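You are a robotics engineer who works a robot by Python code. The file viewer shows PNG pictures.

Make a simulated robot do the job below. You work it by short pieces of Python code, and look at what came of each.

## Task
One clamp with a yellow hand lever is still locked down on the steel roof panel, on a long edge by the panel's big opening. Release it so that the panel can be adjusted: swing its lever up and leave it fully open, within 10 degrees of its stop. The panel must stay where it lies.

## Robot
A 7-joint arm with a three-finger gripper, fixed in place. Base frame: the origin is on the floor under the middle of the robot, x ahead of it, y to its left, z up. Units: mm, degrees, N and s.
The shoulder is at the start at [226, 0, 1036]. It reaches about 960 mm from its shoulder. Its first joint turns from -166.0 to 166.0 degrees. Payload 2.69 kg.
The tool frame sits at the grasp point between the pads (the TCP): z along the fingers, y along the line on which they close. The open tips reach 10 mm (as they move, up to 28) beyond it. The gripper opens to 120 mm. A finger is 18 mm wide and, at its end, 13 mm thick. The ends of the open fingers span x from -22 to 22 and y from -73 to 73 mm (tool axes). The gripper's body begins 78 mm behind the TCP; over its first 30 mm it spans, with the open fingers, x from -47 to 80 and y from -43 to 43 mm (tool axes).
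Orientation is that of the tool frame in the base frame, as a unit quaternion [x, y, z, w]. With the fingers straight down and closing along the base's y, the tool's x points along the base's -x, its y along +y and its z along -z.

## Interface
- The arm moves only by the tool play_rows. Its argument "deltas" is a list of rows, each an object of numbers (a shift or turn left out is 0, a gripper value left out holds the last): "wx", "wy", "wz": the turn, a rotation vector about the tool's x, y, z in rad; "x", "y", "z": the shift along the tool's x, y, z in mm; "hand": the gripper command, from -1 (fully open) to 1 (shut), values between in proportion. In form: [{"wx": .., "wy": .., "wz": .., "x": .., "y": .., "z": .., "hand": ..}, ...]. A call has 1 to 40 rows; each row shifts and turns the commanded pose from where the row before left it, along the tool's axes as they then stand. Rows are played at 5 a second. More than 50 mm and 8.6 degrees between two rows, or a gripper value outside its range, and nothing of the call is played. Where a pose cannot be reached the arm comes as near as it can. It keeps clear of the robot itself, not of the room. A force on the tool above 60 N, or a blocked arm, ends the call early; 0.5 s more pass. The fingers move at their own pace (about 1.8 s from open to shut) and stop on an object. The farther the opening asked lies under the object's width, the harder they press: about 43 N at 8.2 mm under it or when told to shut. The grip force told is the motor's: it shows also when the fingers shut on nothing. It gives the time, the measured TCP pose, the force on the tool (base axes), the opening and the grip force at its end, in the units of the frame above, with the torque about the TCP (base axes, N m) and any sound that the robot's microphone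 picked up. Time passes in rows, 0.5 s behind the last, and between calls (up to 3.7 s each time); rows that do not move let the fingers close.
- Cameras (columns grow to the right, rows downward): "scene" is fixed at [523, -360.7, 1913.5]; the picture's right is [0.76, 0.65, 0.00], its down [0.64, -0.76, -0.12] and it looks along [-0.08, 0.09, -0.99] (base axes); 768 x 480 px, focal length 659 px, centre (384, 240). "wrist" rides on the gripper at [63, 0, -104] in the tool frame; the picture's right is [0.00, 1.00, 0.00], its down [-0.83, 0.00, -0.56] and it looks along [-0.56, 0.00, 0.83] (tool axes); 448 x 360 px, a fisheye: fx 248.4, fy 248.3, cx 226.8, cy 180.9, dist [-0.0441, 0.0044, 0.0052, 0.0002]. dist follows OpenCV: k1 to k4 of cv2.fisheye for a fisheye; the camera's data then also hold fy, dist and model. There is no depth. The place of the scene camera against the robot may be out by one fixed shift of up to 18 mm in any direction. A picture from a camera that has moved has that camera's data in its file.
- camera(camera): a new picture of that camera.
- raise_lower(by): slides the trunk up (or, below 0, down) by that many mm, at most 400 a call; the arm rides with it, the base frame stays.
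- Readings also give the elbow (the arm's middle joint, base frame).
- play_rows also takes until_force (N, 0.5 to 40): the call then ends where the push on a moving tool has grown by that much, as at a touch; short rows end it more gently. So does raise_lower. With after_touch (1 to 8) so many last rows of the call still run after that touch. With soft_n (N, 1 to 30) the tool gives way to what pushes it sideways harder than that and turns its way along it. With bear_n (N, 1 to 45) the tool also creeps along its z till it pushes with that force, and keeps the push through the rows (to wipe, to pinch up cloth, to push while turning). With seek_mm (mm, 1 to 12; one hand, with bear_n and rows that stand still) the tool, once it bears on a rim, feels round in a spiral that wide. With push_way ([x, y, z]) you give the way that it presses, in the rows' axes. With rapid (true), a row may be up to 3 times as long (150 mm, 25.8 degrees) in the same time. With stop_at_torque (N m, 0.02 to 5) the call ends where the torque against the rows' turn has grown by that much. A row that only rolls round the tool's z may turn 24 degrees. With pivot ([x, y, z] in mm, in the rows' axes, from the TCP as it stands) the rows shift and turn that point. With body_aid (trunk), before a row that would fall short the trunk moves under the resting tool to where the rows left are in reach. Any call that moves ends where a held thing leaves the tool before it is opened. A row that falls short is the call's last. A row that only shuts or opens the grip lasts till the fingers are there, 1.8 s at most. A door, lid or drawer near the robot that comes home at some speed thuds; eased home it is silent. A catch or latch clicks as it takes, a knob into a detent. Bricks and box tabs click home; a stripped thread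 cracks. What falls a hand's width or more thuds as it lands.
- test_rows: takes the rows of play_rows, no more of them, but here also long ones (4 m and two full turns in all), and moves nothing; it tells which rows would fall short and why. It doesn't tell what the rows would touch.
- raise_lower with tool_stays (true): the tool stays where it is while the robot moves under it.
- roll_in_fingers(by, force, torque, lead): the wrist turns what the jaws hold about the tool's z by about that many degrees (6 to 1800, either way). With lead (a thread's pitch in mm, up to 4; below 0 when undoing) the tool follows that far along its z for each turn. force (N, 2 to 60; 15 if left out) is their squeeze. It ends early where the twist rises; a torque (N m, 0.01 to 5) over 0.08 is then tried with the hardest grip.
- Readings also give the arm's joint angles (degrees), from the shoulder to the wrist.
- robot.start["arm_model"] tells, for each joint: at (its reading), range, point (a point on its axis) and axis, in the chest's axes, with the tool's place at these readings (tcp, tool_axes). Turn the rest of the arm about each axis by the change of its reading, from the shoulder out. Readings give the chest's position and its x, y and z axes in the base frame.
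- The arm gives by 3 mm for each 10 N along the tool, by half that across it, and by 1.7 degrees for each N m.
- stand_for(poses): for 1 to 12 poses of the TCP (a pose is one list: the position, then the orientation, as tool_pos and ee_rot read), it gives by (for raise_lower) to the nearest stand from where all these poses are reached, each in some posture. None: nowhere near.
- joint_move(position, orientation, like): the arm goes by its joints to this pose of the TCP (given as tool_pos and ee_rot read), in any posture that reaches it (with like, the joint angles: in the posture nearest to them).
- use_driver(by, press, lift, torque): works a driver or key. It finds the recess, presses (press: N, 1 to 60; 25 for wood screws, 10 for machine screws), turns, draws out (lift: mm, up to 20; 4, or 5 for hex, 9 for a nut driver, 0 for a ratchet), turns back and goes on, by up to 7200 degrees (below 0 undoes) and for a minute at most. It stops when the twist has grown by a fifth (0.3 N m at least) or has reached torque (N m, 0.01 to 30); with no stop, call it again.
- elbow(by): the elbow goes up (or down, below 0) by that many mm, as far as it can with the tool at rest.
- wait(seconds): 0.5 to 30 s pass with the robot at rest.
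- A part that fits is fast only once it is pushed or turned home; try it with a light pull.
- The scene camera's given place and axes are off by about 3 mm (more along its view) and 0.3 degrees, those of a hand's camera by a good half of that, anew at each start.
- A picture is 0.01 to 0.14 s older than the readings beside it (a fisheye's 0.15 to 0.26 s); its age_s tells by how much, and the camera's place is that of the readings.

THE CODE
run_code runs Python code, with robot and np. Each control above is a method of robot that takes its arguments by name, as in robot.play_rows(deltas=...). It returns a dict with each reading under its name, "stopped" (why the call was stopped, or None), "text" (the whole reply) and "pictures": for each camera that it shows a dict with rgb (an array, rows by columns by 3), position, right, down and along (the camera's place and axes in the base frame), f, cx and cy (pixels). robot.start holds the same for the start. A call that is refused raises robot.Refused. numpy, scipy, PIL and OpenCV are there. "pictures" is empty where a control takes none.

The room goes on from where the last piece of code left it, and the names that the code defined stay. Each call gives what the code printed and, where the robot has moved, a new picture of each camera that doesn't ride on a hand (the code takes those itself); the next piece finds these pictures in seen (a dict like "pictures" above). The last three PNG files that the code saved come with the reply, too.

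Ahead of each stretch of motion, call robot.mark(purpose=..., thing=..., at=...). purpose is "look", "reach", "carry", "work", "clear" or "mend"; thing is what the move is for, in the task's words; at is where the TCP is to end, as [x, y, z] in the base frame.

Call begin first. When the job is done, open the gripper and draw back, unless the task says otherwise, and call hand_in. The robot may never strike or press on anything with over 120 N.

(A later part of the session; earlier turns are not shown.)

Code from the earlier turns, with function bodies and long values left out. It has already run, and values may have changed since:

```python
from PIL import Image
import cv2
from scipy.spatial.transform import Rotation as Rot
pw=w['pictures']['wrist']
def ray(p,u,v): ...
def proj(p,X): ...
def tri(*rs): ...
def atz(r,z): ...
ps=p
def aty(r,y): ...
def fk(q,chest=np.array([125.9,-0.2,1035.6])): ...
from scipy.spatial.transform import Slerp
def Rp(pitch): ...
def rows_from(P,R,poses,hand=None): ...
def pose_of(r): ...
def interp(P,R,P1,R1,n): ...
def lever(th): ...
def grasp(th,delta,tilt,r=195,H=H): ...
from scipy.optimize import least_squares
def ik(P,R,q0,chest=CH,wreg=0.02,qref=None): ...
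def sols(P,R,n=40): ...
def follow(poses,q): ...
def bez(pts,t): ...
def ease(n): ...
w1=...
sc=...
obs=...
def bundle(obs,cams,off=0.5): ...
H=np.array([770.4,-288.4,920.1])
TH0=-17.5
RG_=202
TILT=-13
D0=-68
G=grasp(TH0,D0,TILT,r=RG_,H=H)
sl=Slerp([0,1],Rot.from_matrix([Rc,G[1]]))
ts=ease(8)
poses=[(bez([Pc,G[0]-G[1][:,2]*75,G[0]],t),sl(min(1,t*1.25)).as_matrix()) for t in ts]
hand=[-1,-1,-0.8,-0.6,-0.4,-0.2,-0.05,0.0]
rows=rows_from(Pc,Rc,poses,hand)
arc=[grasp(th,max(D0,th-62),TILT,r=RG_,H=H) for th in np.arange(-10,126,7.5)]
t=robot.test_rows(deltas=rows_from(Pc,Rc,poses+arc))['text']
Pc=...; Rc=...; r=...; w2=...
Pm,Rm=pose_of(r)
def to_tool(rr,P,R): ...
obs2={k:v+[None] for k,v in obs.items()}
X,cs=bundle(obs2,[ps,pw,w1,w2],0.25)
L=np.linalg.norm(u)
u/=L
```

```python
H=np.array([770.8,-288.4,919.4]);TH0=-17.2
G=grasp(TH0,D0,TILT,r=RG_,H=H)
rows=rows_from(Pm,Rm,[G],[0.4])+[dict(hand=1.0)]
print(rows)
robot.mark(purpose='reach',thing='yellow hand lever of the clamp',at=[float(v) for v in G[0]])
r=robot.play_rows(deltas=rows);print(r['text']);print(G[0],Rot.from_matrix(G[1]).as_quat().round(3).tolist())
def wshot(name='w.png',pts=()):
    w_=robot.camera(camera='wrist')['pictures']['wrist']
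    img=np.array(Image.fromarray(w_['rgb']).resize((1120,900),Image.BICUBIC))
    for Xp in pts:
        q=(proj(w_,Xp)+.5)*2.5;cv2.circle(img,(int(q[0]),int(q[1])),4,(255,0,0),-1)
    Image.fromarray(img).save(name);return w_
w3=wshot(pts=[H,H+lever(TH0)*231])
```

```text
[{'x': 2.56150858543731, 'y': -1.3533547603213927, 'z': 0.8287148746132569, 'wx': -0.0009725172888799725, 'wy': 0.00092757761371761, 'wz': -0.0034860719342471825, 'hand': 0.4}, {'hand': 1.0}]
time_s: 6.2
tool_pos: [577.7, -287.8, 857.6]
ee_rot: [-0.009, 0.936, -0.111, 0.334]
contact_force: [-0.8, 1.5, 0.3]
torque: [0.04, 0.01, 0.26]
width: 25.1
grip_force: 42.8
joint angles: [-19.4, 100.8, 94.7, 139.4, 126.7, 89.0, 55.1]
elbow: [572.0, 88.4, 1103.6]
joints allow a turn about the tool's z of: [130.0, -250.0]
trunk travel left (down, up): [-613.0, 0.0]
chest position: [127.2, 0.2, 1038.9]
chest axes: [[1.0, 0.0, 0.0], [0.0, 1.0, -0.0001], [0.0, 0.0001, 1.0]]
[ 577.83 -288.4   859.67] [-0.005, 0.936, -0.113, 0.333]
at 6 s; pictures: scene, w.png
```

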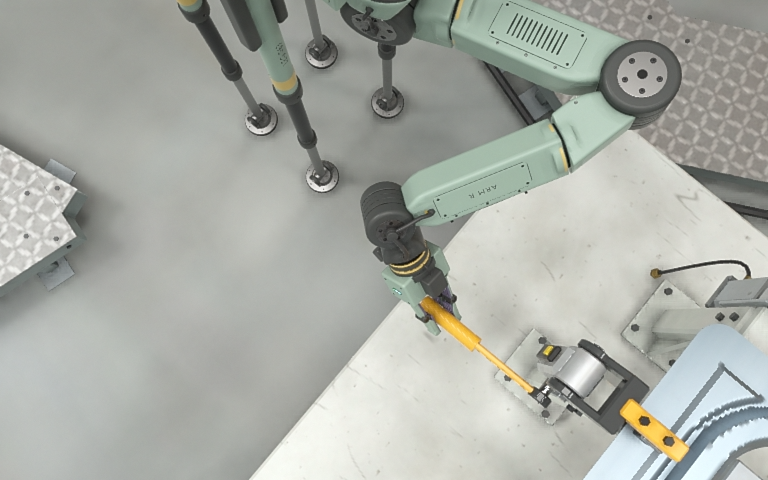

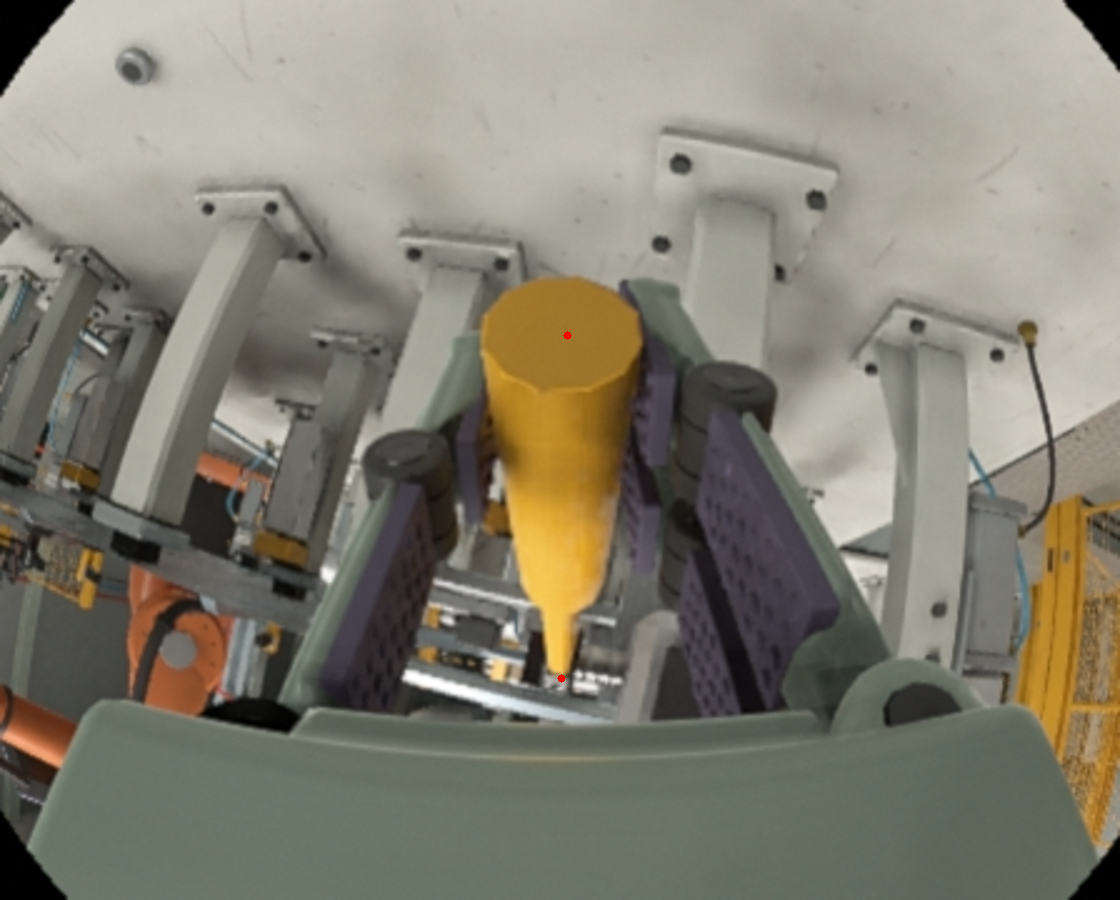

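```python
def Ry(deg): return Rot.from_rotvec([0,np.radians(deg),0]).as_matrix()
def arc_poses(P,R,dths,slips,H):
    # turn about the hub by dth; the tool turns back about its own y by slip
    return [(H+Ry(d)@(P-H),Ry(d)@R@Ry(-s_)) for d,s_ in zip(dths,slips)]
def theta(P): return np.degrees(np.arctan2(P[2]-H[2],H[0]-P[0]))
def report(r):
    P,R=pose_of(r);th=theta(P);F=np.array(r['contact_force'])
    tang=np.array([np.sin(np.radians(th)),0,np.cos(np.radians(th))])
    print('theta %.1f r %.1f y %.1f pitch %.1f  F tang %.1f rad %.1f y %.1f'%(th,np.hypot(*(P-H)[[0,2]]),P[1],np.degrees(np.arctan2(R[2,2],R[0,2])),F@tang,F@lever(th),F[1]),'z axis',R[:,2])
    return P,R
Pm,Rm=report(r)
d=np.arange(1,15)*1.4
poses=arc_poses(Pm,Rm,d,np.zeros(len(d)),H)
print(poses[-1][0],poses[-1][1][:,2])
rows=rows_from(Pm,Rm,poses)
t=robot.test_rows(deltas=rows)['text'];print(t)
if 'every row' in t:
    robot.mark(purpose='work',thing='yellow hand lever of the clamp',at=[float(v) for v in poses[-1][0]])
    r=robot.play_rows(deltas=rows,until_force=40);print(r['text'])
    Pm,Rm=report(r)
    w4=wshot(pts=[H,H+lever(theta(Pm)+.6)*231])
```

```text
theta -17.7 r 202.7 y -287.8 pitch -50.2  F tang 0.5 rad 0.7 y 1.5 z axis [ 0.63 -0.2  -0.75]
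[ 568.16 -287.8   925.96] [ 0.34 -0.2  -0.92]
every row is in reach
time_s: 9.5
tool_pos: [570.3, -288.7, 922.6]
ee_rot: [-0.028, 0.98, -0.106, 0.167]
contact_force: [11.7, 4.4, -5.8]
torque: [-0.11, 0.1, 0.09]
width: 25.0
grip_force: 42.6
joint angles: [-23.9, 100.2, 76.9, 129.1, 96.2, 88.0, 70.2]
elbow: [563.1, 111.1, 1107.1]
joints allow a turn about the tool's z of: [100.0, -240.0]
trunk travel left (down, up): [-613.0, 0.0]
chest position: [127.1, -0.7, 1035.8]
chest axes: [[1.0, 0.0, -0.0013], [0.0, 1.0, -0.0001], [0.0013, 0.0001, 1.0]]
theta 0.9 r 200.5 y -288.7 pitch -70.1  F tang -5.6 rad -11.8 y 4.4 z axis [ 0.33 -0.2  -0.92]
at 10 s; pictures: scene, w.png
```

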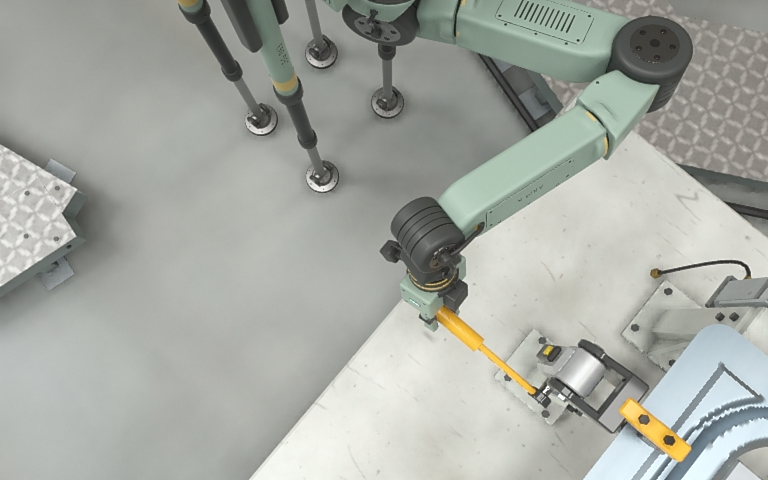

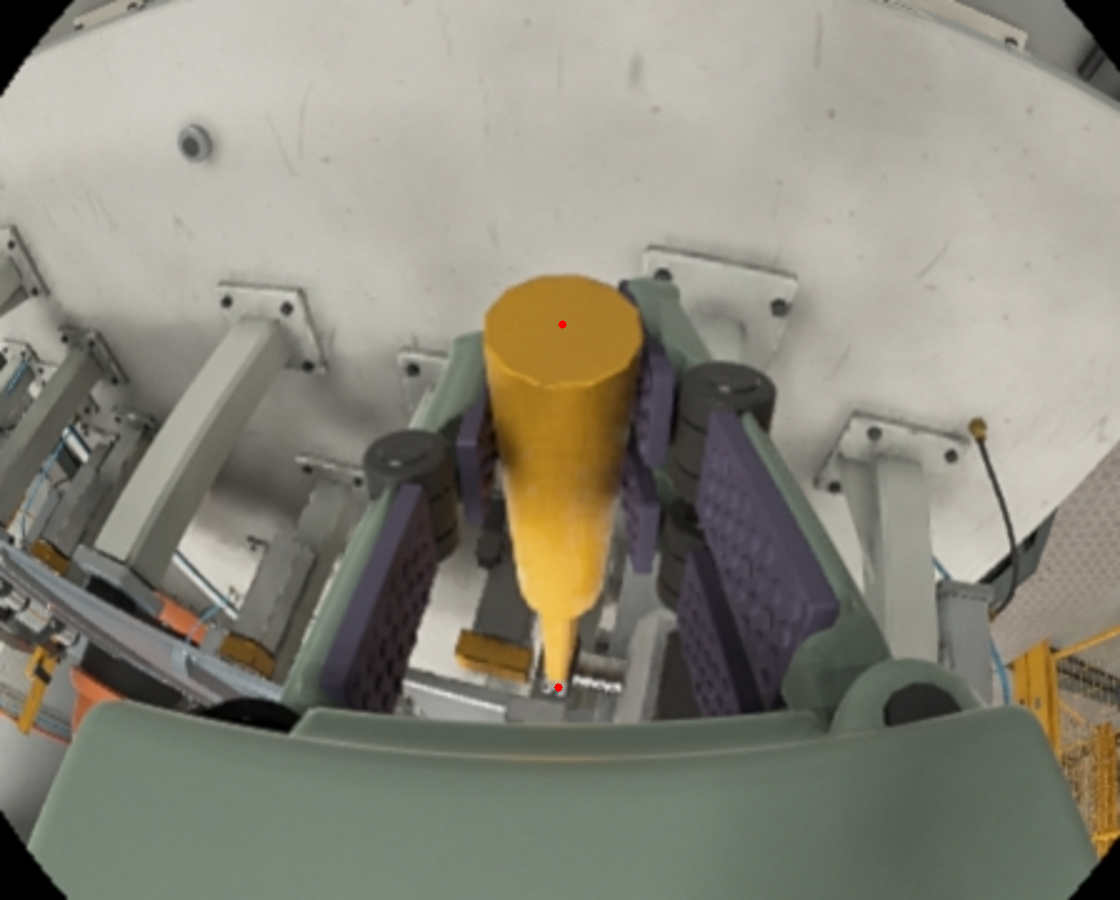

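```python
def crop_mark(pic,box,sc_,pts,name):
    img=np.array(Image.fromarray(pic['rgb']).crop(box).resize(((box[2]-box[0])*sc_,(box[3]-box[1])*sc_),Image.BICUBIC))
    for Xp in pts:
        q=(proj(pic,Xp)+.5-np.array(box[:2]))*sc_;cv2.circle(img,(int(q[0]),int(q[1])),3,(255,0,0),-1)
    return img
pts=[H+np.array([0,y,z]) for y in (0,12,24) for z in (-10,0,10)]
a=crop_mark(w4,(200,240,270,290),12,pts,'');b=crop_mark(w2,(200,240,270,290),12,pts,'');c=crop_mark(w1,(230,180,300,230),12,pts,'')
d_=crop_mark(cs[0]|{'rgb':seen['scene']['rgb']},(505,372,575,422),12,pts,'')
Image.fromarray(np.vstack([np.hstack([a,b]),np.hstack([c,d_])])).save('w.png')
```

```text
at 10 s; pictures: w.png
```

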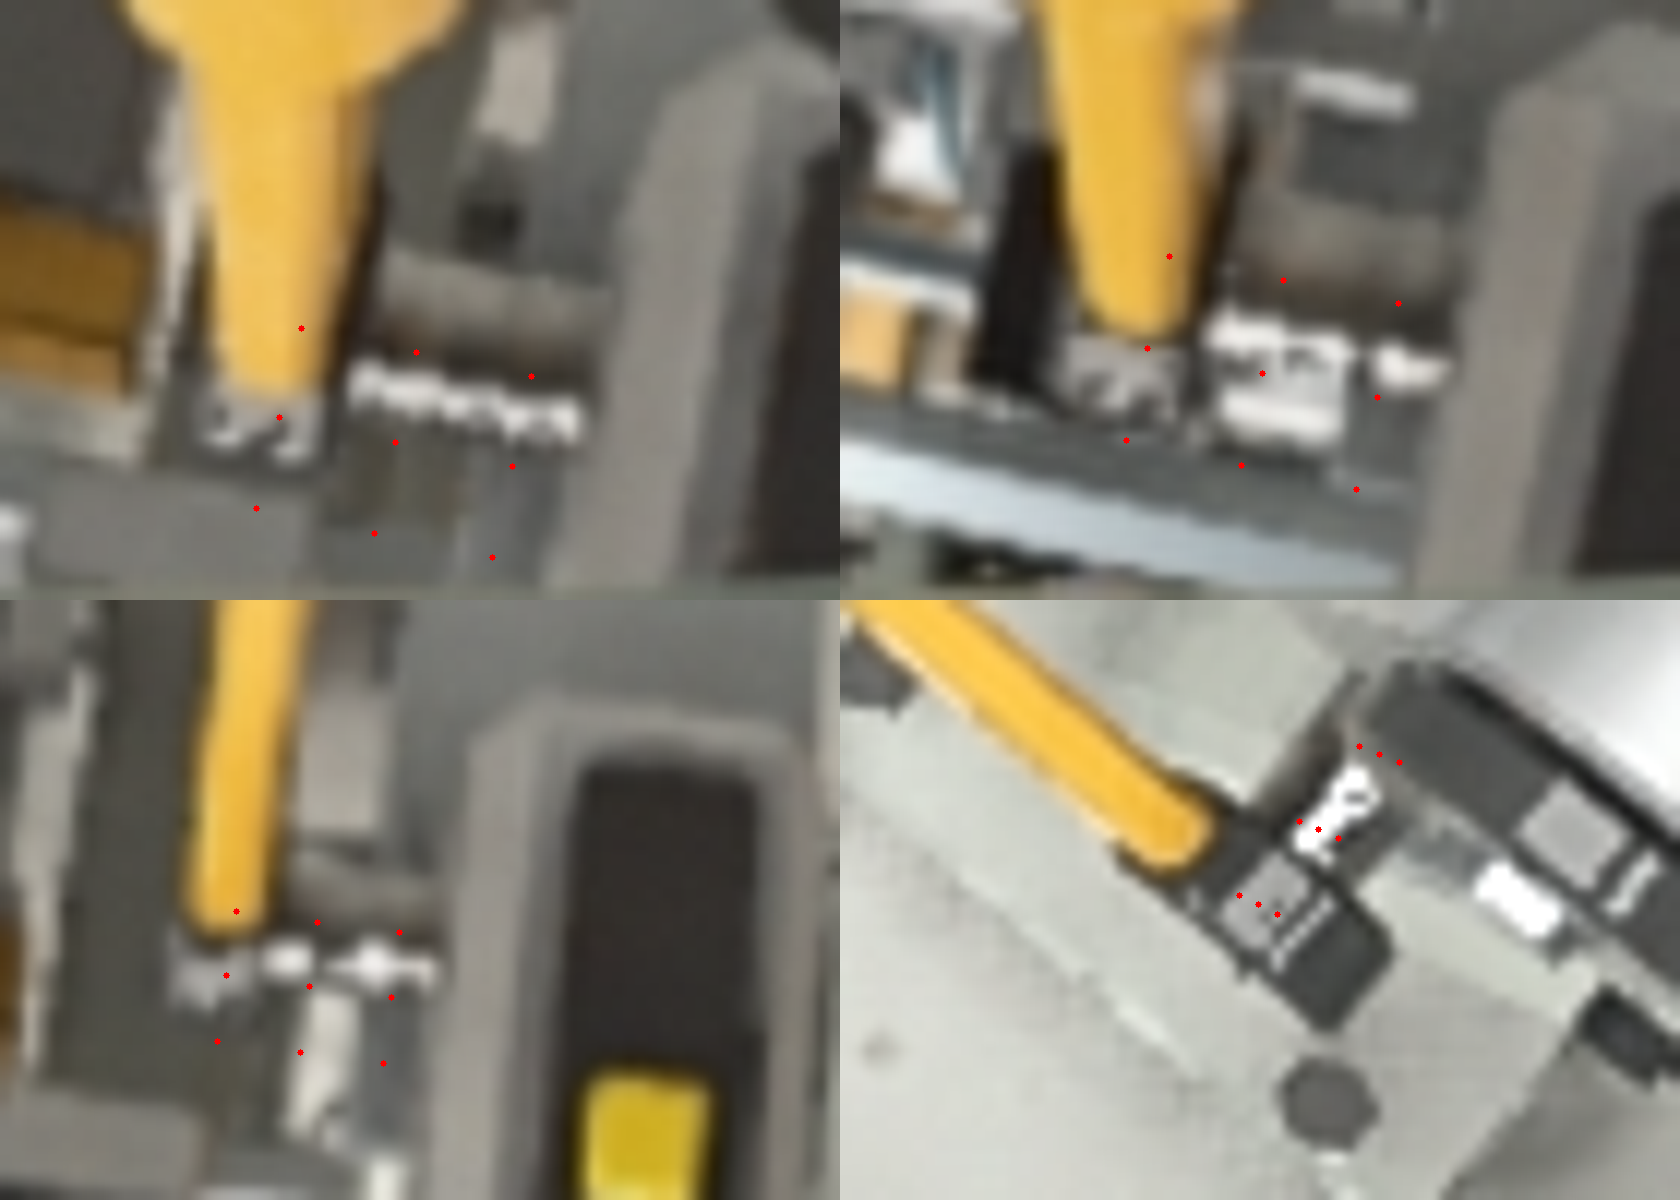

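```python
H=np.array([773.0,-288.4,908.6])
Pm,Rm=report(r)
def cmd_est(r):
    P,R=pose_of(r);F=R.T@np.array(r['contact_force'])
    return P-R@(F*np.array([.15,.15,.3])),R
Pe,Re=cmd_est(r);print(Pe)
th=theta(Pm);Pt=H+lever(th)*202.3
n=14;ts=ease(n);d=ts*(52-th);slip=ts*(52-th+5)
poses=arc_poses(Pt,Rm,d,slip,H)
print(poses[-1][0],poses[-1][1][:,2])
rows=rows_from(Pe,Re,poses)
t=robot.test_rows(deltas=rows)['text'];print(t)
if 'every row' in t:
    robot.mark(purpose='work',thing='yellow hand lever of the clamp',at=[float(v) for v in poses[-1][0]])
    r=robot.play_rows(deltas=rows);print(r['text'])
    Pc,Rc=poses[-1]
    Pm,Rm=report(r)
    w5=wshot(pts=[H,H+lever(theta(Pm))*231])
```

```text
theta 4.0 r 203.2 y -288.7 pitch -70.1  F tang -5.0 rad -12.1 y 4.4 z axis [ 0.33 -0.2  -0.92]
[ 568.13 -289.11  924.63]
[ 648.45 -288.4  1068.01] [ 0.42 -0.05 -0.91]
every row is in reach
time_s: 12.7
tool_pos: [646.5, -290.9, 1064.9]
ee_rot: [-0.106, 0.973, -0.037, 0.202]
contact_force: [2.8, -3.7, -18.9]
torque: [0.35, 0.68, 0.69]
width: 25.0
grip_force: 42.7
joint angles: [-17.8, 113.8, 69.7, 104.5, 85.5, 100.7, 78.4]
elbow: [545.3, 67.1, 1192.2]
joints allow a turn about the tool's z of: [90.0, -250.0]
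trunk travel left (down, up): [-613.0, 0.0]
chest position: [127.6, -1.0, 1035.0]
chest axes: [[1.0, 0.0, -0.0016], [0.0, 1.0, 0.001], [0.0016, -0.001, 1.0]]
theta 51.0 r 201.1 y -290.9 pitch -66.4  F tang -9.7 rad -16.5 y -3.7 z axis [ 0.4  -0.03 -0.92]
at 13 s; pictures: scene, w.png
```

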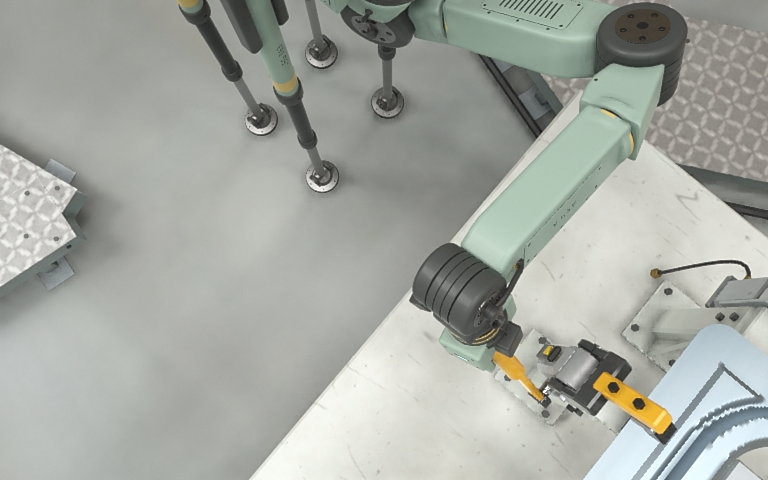

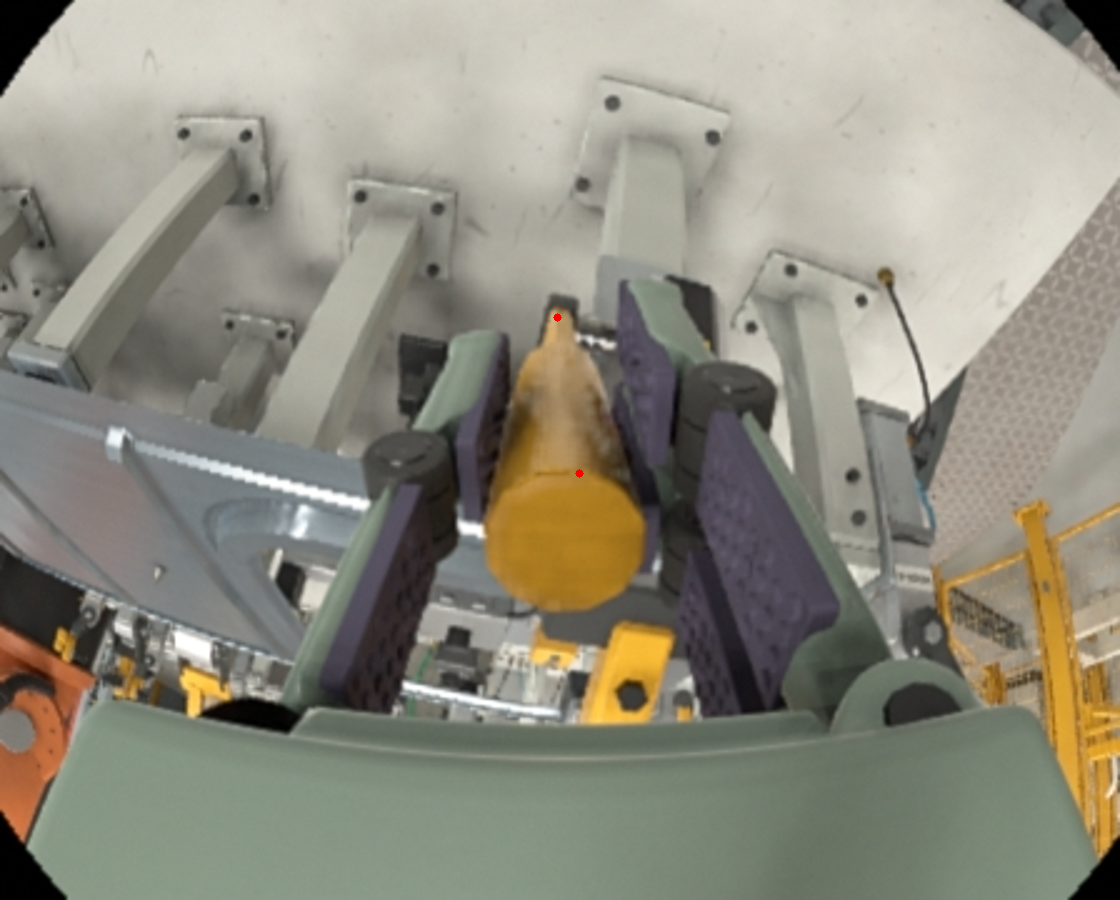

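```python
def end_from(pic,l,r_):
    o,d1=ray(pic,*l);_,d2=ray(pic,*r_)
    ang=np.arccos(d1@d2);dc=(d1+d2)/np.linalg.norm(d1+d2)
    return o+dc*12.6/np.tan(ang/2)
k=lambda x,y:(x/2.5-.5,y/2.5-.5)
for nm,pic,l,r_ in [('w3',w3,k(482,337),k(641,333)),('w4',w4,k(485,332),k(642,328)),('w5',w5,k(485,540),k(646,540))]:
    E=end_from(pic,l,r_)
    Bc=np.column_stack([pic['right'],pic['down'],pic['along']])
    Ct=np.column_stack([[0,1,0],[-0.8305,0,-0.557],[-0.557,0,0.8305]])
    Rt=Bc@Ct.T;Pt_=pic['position']-Rt@np.array([63,0,-104.])
    Et=Rt.T@(E-Pt_);Ht=Rt.T@(H-Pt_);a=(Ht-Et)/np.linalg.norm(Ht-Et)
    print(nm,'end',E,'theta',theta(E),'r',np.linalg.norm(E-H),'tool',Et,'dir',a,'x at z=-25,0,25',[round((Et+a*(z-Et[2])/a[2])[0],1) for z in(-25,0,25)])
print(Rm.T@np.array(r['torque']),Rm.T@np.array(r['contact_force']))
Image.fromarray(w5['rgb']).crop((150,95,310,265)).resize((1120,1190),Image.BICUBIC).save('w.png')
Image.fromarray(seen['scene']['rgb']).crop((420,290,700,470)).resize((1400,900),Image.BICUBIC).save('a.png')
```

```text
w3 end [ 548.61 -289.14  851.86] theta -14.190640030568803 r 231.45138310740649 tool [ 24.9   -1.07 -13.47] dir [-0.91  0.    0.42] x at z=-25,0,25 [np.float64(49.6), np.float64(-4.0), np.float64(-57.6)]
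w4 end [ 542.01 -288.55  924.31] theta 3.8901350518547555 r 231.51973138267743 tool [ 25.13  -0.76 -11.95] dir [-0.92 -0.01  0.4 ] x at z=-25,0,25 [np.float64(55.5), np.float64(-2.6), np.float64(-60.7)]
w5 end [ 635.38 -288.11 1095.86] theta 53.68755967075879 r 232.3950136321886 tool [ -1.65  -0.43 -31.92] dir [-0.22 -0.02  0.97] x at z=-25,0,25 [np.float64(-3.2), np.float64(-8.9), np.float64(-14.6)]
[-0.73  0.52 -0.51] [ 5.59 -1.97 18.54]
at 13 s; pictures: w.png, a.png
```

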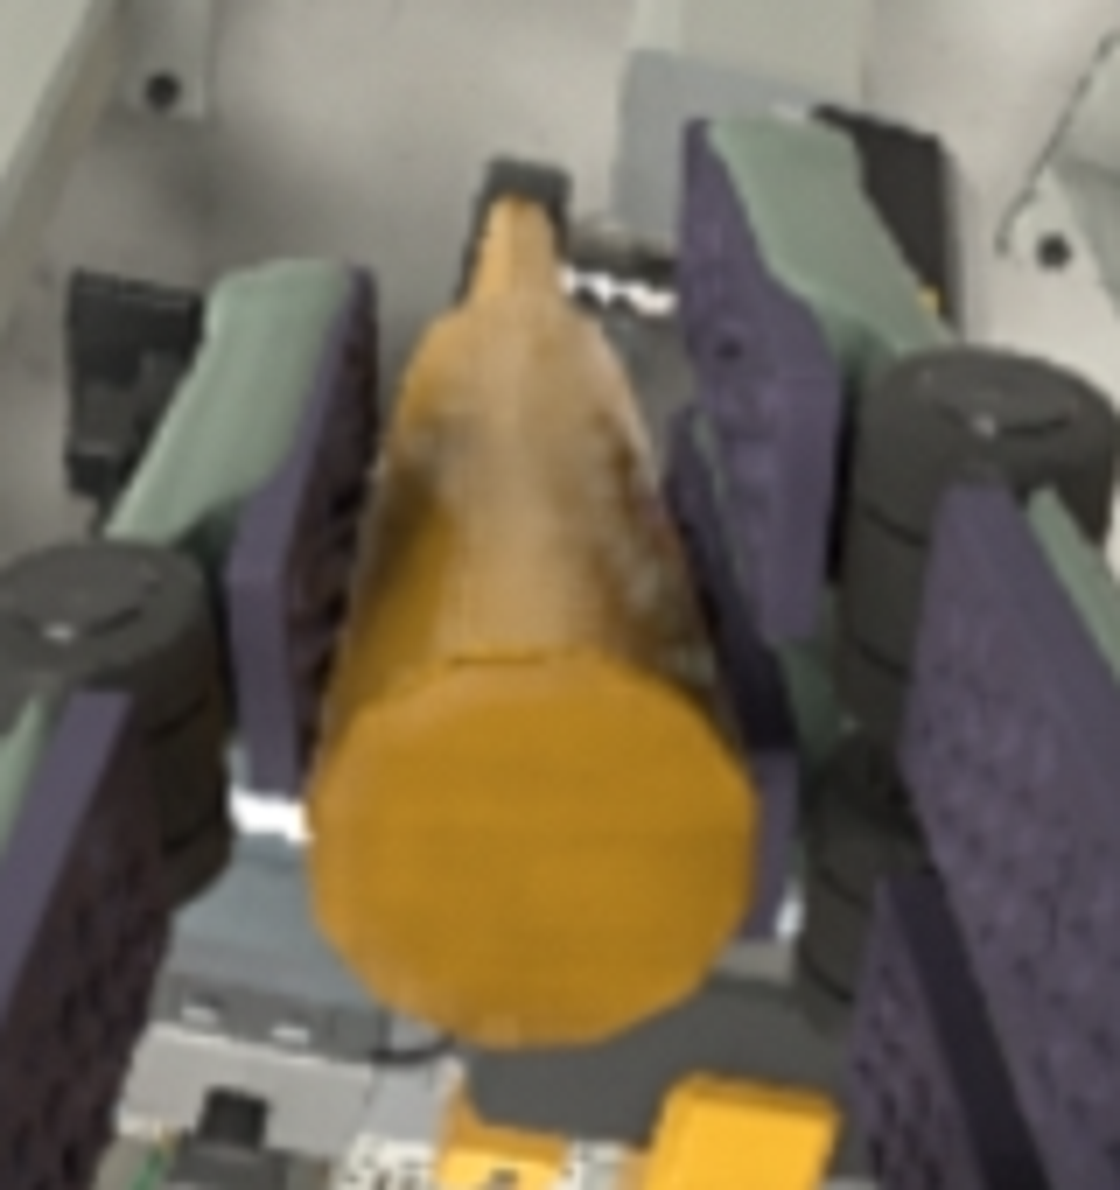

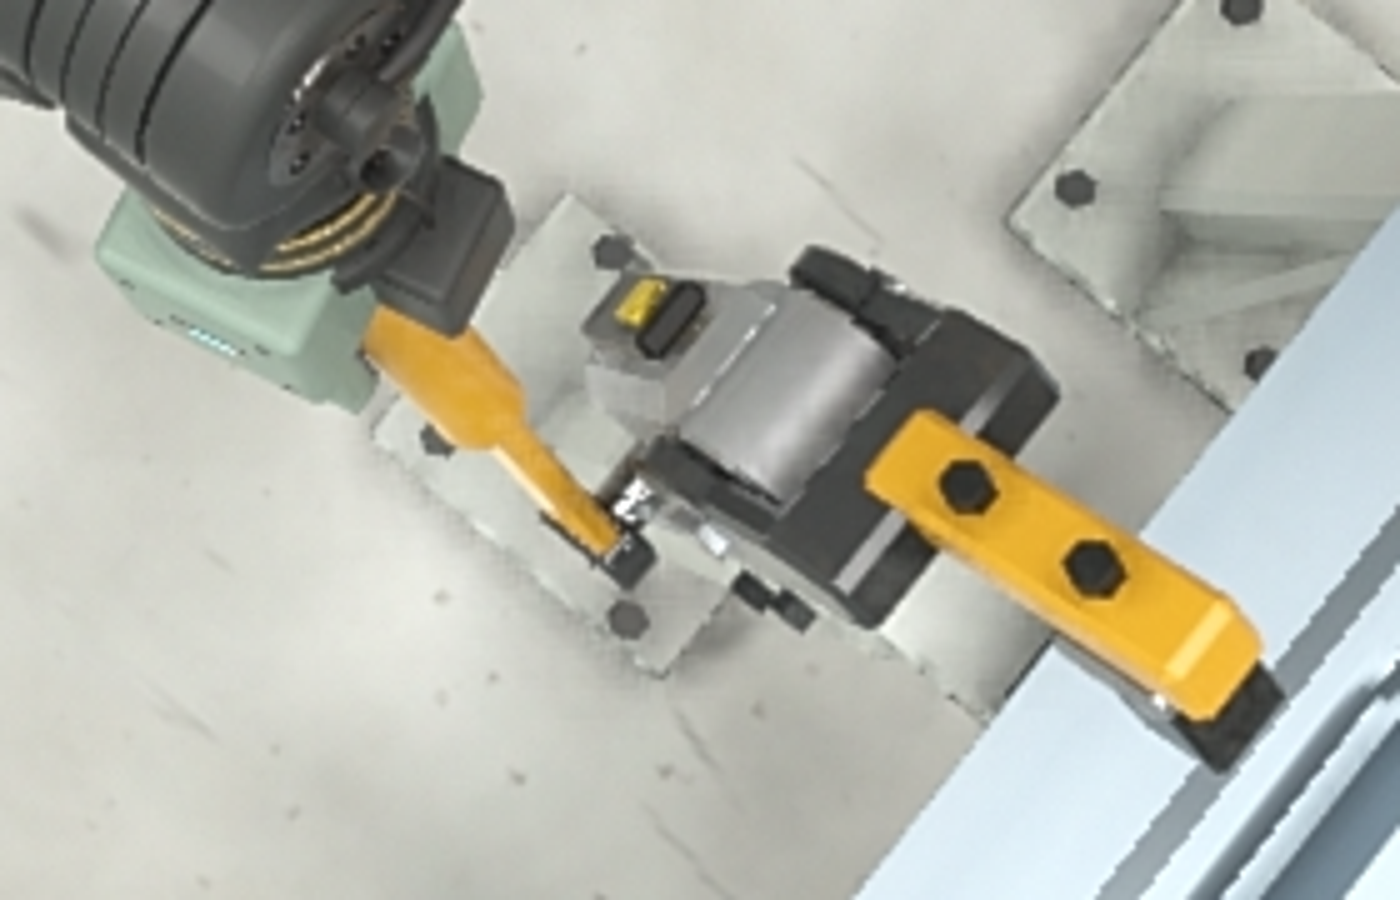

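```python
c0=cs[0]
b0=[aty(ray(c0,u_-.25,v_-.25),-229.7) for u_,v_ in [(400+1100/4.5,260+722/4.5),(400+1209/4.5,260+816/4.5)]]
b1=[aty(ray(c0,u_-.25,v_-.25),-229.7) for u_,v_ in [(420+968/5,290+487/5),(420+1094/5,290+569/5)]]
print(b0,b1)
for b in(b0,b1):
    v=b[1]-b[0];print(np.linalg.norm(v),np.degrees(np.arctan2(v[2],v[0])))
# corners of the finger now and closed
for nm,q in [('base -y',(420+865/5,290+480/5)),('base +y',(420+925/5,290+410/5)),('tip -y',(420+1205/5,290+718/5)),('tip +y',(420+1262/5,290+655/5)),('pad -y',(420+1222/5,290+772/5)),('pad +y',(420+1284/5,290+703/5))]:
    print(nm,[atz(ray(c0,*q),z).round(1) for z in (1060,1100,1140)])
# finger bolt seen from the wrist too
print(tri(ray(c0,420+968/5-.25,290+487/5-.25),ray(w5,*k(630,695))))
```

```text
[array([ 865.37, -229.7 , 1034.99]), array([ 907.47, -229.7 , 1031.28])] [array([ 792.09, -229.7 , 1084.5 ]), array([ 817.08, -229.7 , 1114.83])]
42.26415413861194 -5.042901037205605
39.30541170987121 50.51923177356313
base -y [array([ 779.3, -241.9, 1060. ]), array([ 767.2, -247. , 1100. ]), array([ 755.1, -252.2, 1140. ])]
base +y [array([ 780.1, -218. , 1060. ]), array([ 768. , -224.3, 1100. ]), array([ 755.8, -230.5, 1140. ])]
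tip -y [array([ 882.1, -232.4, 1060. ]), array([ 865.2, -238. , 1100. ]), array([ 848.4, -243.5, 1140. ])]
tip +y [array([ 883.6, -210.6, 1060. ]), array([ 866.7, -217.1, 1100. ]), array([ 849.7, -223.7, 1140. ])]
pad -y [array([ 893.5, -240.2, 1060. ]), array([ 876.1, -245.4, 1100. ]), array([ 858.7, -250.6, 1140. ])]
pad +y [array([ 895.1, -216.4, 1060. ]), array([ 877.7, -222.7, 1100. ]), array([ 860.2, -229. , 1140. ])]
(array([ 791.89, -230.77, 1085.76]), [0.9, 0.9])
at 13 s; pictures: none, as the robot has not moved
```

```python
def atx(r,x):
    o,d=r;return o+d*(x-o[0])/d[0]
Bc=np.column_stack([w5['right'],w5['down'],w5['along']]);Rt=Bc@Ct.T;Pt_=w5['position']-Rt@np.array([63,0,-104.])
for nm,q,x in [('knuckle c',(728,378),24),('knuckle out',(776,390),24),('tip out',(680,288),22),('link out',(745,412),22),('link out2',(890,660),22),('base c',(920,705),27),('base out',(1000,705),27),('base top',(915,658),27)]:
    print(nm,atx(to_tool(ray(w5,*k(*q)),Pt_,Rt),x))
C=np.array([777.5,-229.7,985.])
def box_d(p_,lo,hi): return np.linalg.norm(np.maximum(0,np.maximum(lo-p_,p_-hi)),axis=1)
boxes={'finger':(np.array([58,-12.5,5]),np.array([168,12.5,48])),'pad':(np.array([100,-14,-15]),np.array([172,14,25])),'fork':(np.array([-25,-42,-25]),np.array([88,42,32]))}
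prof=[(28,26),(0,28),(-27,36),(-35,37),(-55,43),(-70,50),(-78,52)]
hp=[[x,np.interp(-z,[-a for a,b in prof],[b for a,b in prof]),z] for x in np.linspace(-24,24,7) for z in np.linspace(-78,28,25)]
hp+=[[x,y,z] for x in np.linspace(-24,24,7) for y in (13,20) for z in (28,14)]
hp+=[[x,45,z] for x in np.linspace(-47,80,12) for z in (-78,-93,-108,-130)]
hp=np.array(hp,float)
PV=np.array([-7,0,3.])
def pivot_poses(P,R,dths,slips,H,pv=PV):
    Q=P+R@pv;out=[]
    for d_,s_ in zip(dths,slips):
        Rn=Ry(d_)@R@Ry(-s_);out.append((H+Ry(d_)@(Q-H)-Rn@pv,Rn))
    return out
for pend in (0,12,22):
    print('pitch up',pend)
    for d_ in range(0,80,10):
        s_=d_+pend*min(1,d_/40)
        P,R=pivot_poses(Pm,Rm,[d_],[s_],H)[0]
        W=hp@R.T+P;res={}
        for nm,(lo,hi) in boxes.items():
            res[nm]=round(min(box_d((W-C)@Ry(-al),lo,hi).min() for al in 52+d_*np.array([.6,.8,1,1.2,1.4])),1)
        print(53.7+d_,P,res)
```

```text
knuckle c [ 24.    22.86 -26.45]
knuckle out [ 24.    29.24 -29.8 ]
tip out [22.   23.52 19.71]
link out [ 22.    24.14 -32.69]
link out2 [ 22.    28.29 -75.49]
base c [ 27.    25.9  -83.61]
base out [ 27.    33.39 -85.27]
base top [ 27.    27.2  -79.15]
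pitch up 0
53.7 [ 646.5 -290.9 1064.9] {'finger': np.float64(103.9), 'pad': np.float64(149.3), 'fork': np.float64(85.6)}
63.7 [ 675.47 -291.03 1083.17] {'finger': np.float64(57.9), 'pad': np.float64(96.5), 'fork': np.float64(66.8)}
73.7 [ 707.16 -291.11 1096.14] {'finger': np.float64(20.4), 'pad': np.float64(40.5), 'fork': np.float64(24.5)}
83.7 [ 740.62 -291.14 1103.4 ] {'finger': np.float64(8.6), 'pad': np.float64(8.8), 'fork': np.float64(3.9)}
93.7 [ 774.83 -291.12 1104.74] {'finger': np.float64(10.6), 'pad': np.float64(9.0), 'fork': np.float64(0.0)}
103.7 [ 808.74 -291.04 1100.12] {'finger': np.float64(13.7), 'pad': np.float64(10.9), 'fork': np.float64(0.0)}
113.7 [ 841.33 -290.92 1089.69] {'finger': np.float64(15.5), 'pad': np.float64(11.9), 'fork': np.float64(12.3)}
123.7 [ 871.62 -290.75 1073.76] {'finger': np.float64(28.4), 'pad': np.float64(24.5), 'fork': np.float64(41.5)}
pitch up 12
53.7 [ 646.5 -290.9 1064.9] {'finger': np.float64(103.9), 'pad': np.float64(149.3), 'fork': np.float64(85.6)}
63.7 [ 675.48 -291.06 1082.78] {'finger': np.float64(57.3), 'pad': np.float64(95.4), 'fork': np.float64(66.6)}
73.7 [ 707.21 -291.13 1095.34] {'finger': np.float64(19.4), 'pad': np.float64(38.5), 'fork': np.float64(23.5)}
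83.7 [ 740.72 -291.12 1102.21] {'finger': np.float64(11.1), 'pad': np.float64(11.5), 'fork': np.float64(1.7)}
93.7 [ 774.99 -291.02 1103.16] {'finger': np.float64(12.8), 'pad': np.float64(11.3), 'fork': np.float64(0.0)}
103.7 [ 808.9  -290.89 1098.54] {'finger': np.float64(12.9), 'pad': np.float64(11.5), 'fork': np.float64(0.0)}
113.7 [ 841.49 -290.72 1088.12] {'finger': np.float64(14.6), 'pad': np.float64(11.5), 'fork': np.float64(12.0)}
123.7 [ 871.77 -290.5  1072.2 ] {'finger': np.float64(25.3), 'pad': np.float64(22.2), 'fork': np.float64(21.5)}
pitch up 22
53.7 [ 646.5 -290.9 1064.9] {'finger': np.float64(103.9), 'pad': np.float64(149.3), 'fork': np.float64(85.6)}
63.7 [ 675.51 -291.08 1082.45] {'finger': np.float64(56.8), 'pad': np.float64(94.6), 'fork': np.float64(66.5)}
73.7 [ 707.31 -291.14 1094.69] {'finger': np.float64(18.8), 'pad': np.float64(37.1), 'fork': np.float64(23.2)}
83.7 [ 740.94 -291.07 1101.24] {'finger': np.float64(12.1), 'pad': np.float64(13.4), 'fork': np.float64(0.0)}
93.7 [ 775.37 -290.89 1101.89] {'finger': np.float64(13.4), 'pad': np.float64(12.2), 'fork': np.float64(0.0)}
103.7 [ 809.27 -290.72 1097.28] {'finger': np.float64(13.0), 'pad': np.float64(11.6), 'fork': np.float64(0.0)}
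113.7 [ 841.86 -290.5  1086.86] {'finger': np.float64(14.4), 'pad': np.float64(12.0), 'fork': np.float64(10.5)}
123.7 [ 872.14 -290.26 1070.95] {'finger': np.float64(23.0), 'pad': np.float64(16.3), 'fork': np.float64(2.0)}
at 13 s; pictures: none, as the robot has not moved
```

```python
def avg(cam,n=6):
    ps_=[robot.camera(camera=cam)['pictures'][cam] for i in range(n)]
    o=dict(ps_[-1]);o['rgb']=np.mean([p_['rgb'].astype(float) for p_ in ps_],0).astype(np.uint8);return o
s5=avg('scene');w5a=avg('wrist')
def zoom(rgb,box,sc_,gam=0.7):
    a=np.array(Image.fromarray(rgb).crop(box).resize(((box[2]-box[0])*sc_,(box[3]-box[1])*sc_),Image.BICUBIC))
    return ((a/255.)**gam*255).astype(np.uint8)
Image.fromarray(zoom(sc,(535,330,695,470),9)).save('a.png')
Image.fromarray(zoom(s5['rgb'],(535,330,695,470),9)).save('b.png')
Image.fromarray(zoom(w5a['rgb'],(185,200,305,295),12)).save('c.png')
```

```text
at 13 s; pictures: a.png, b.png, c.png
```

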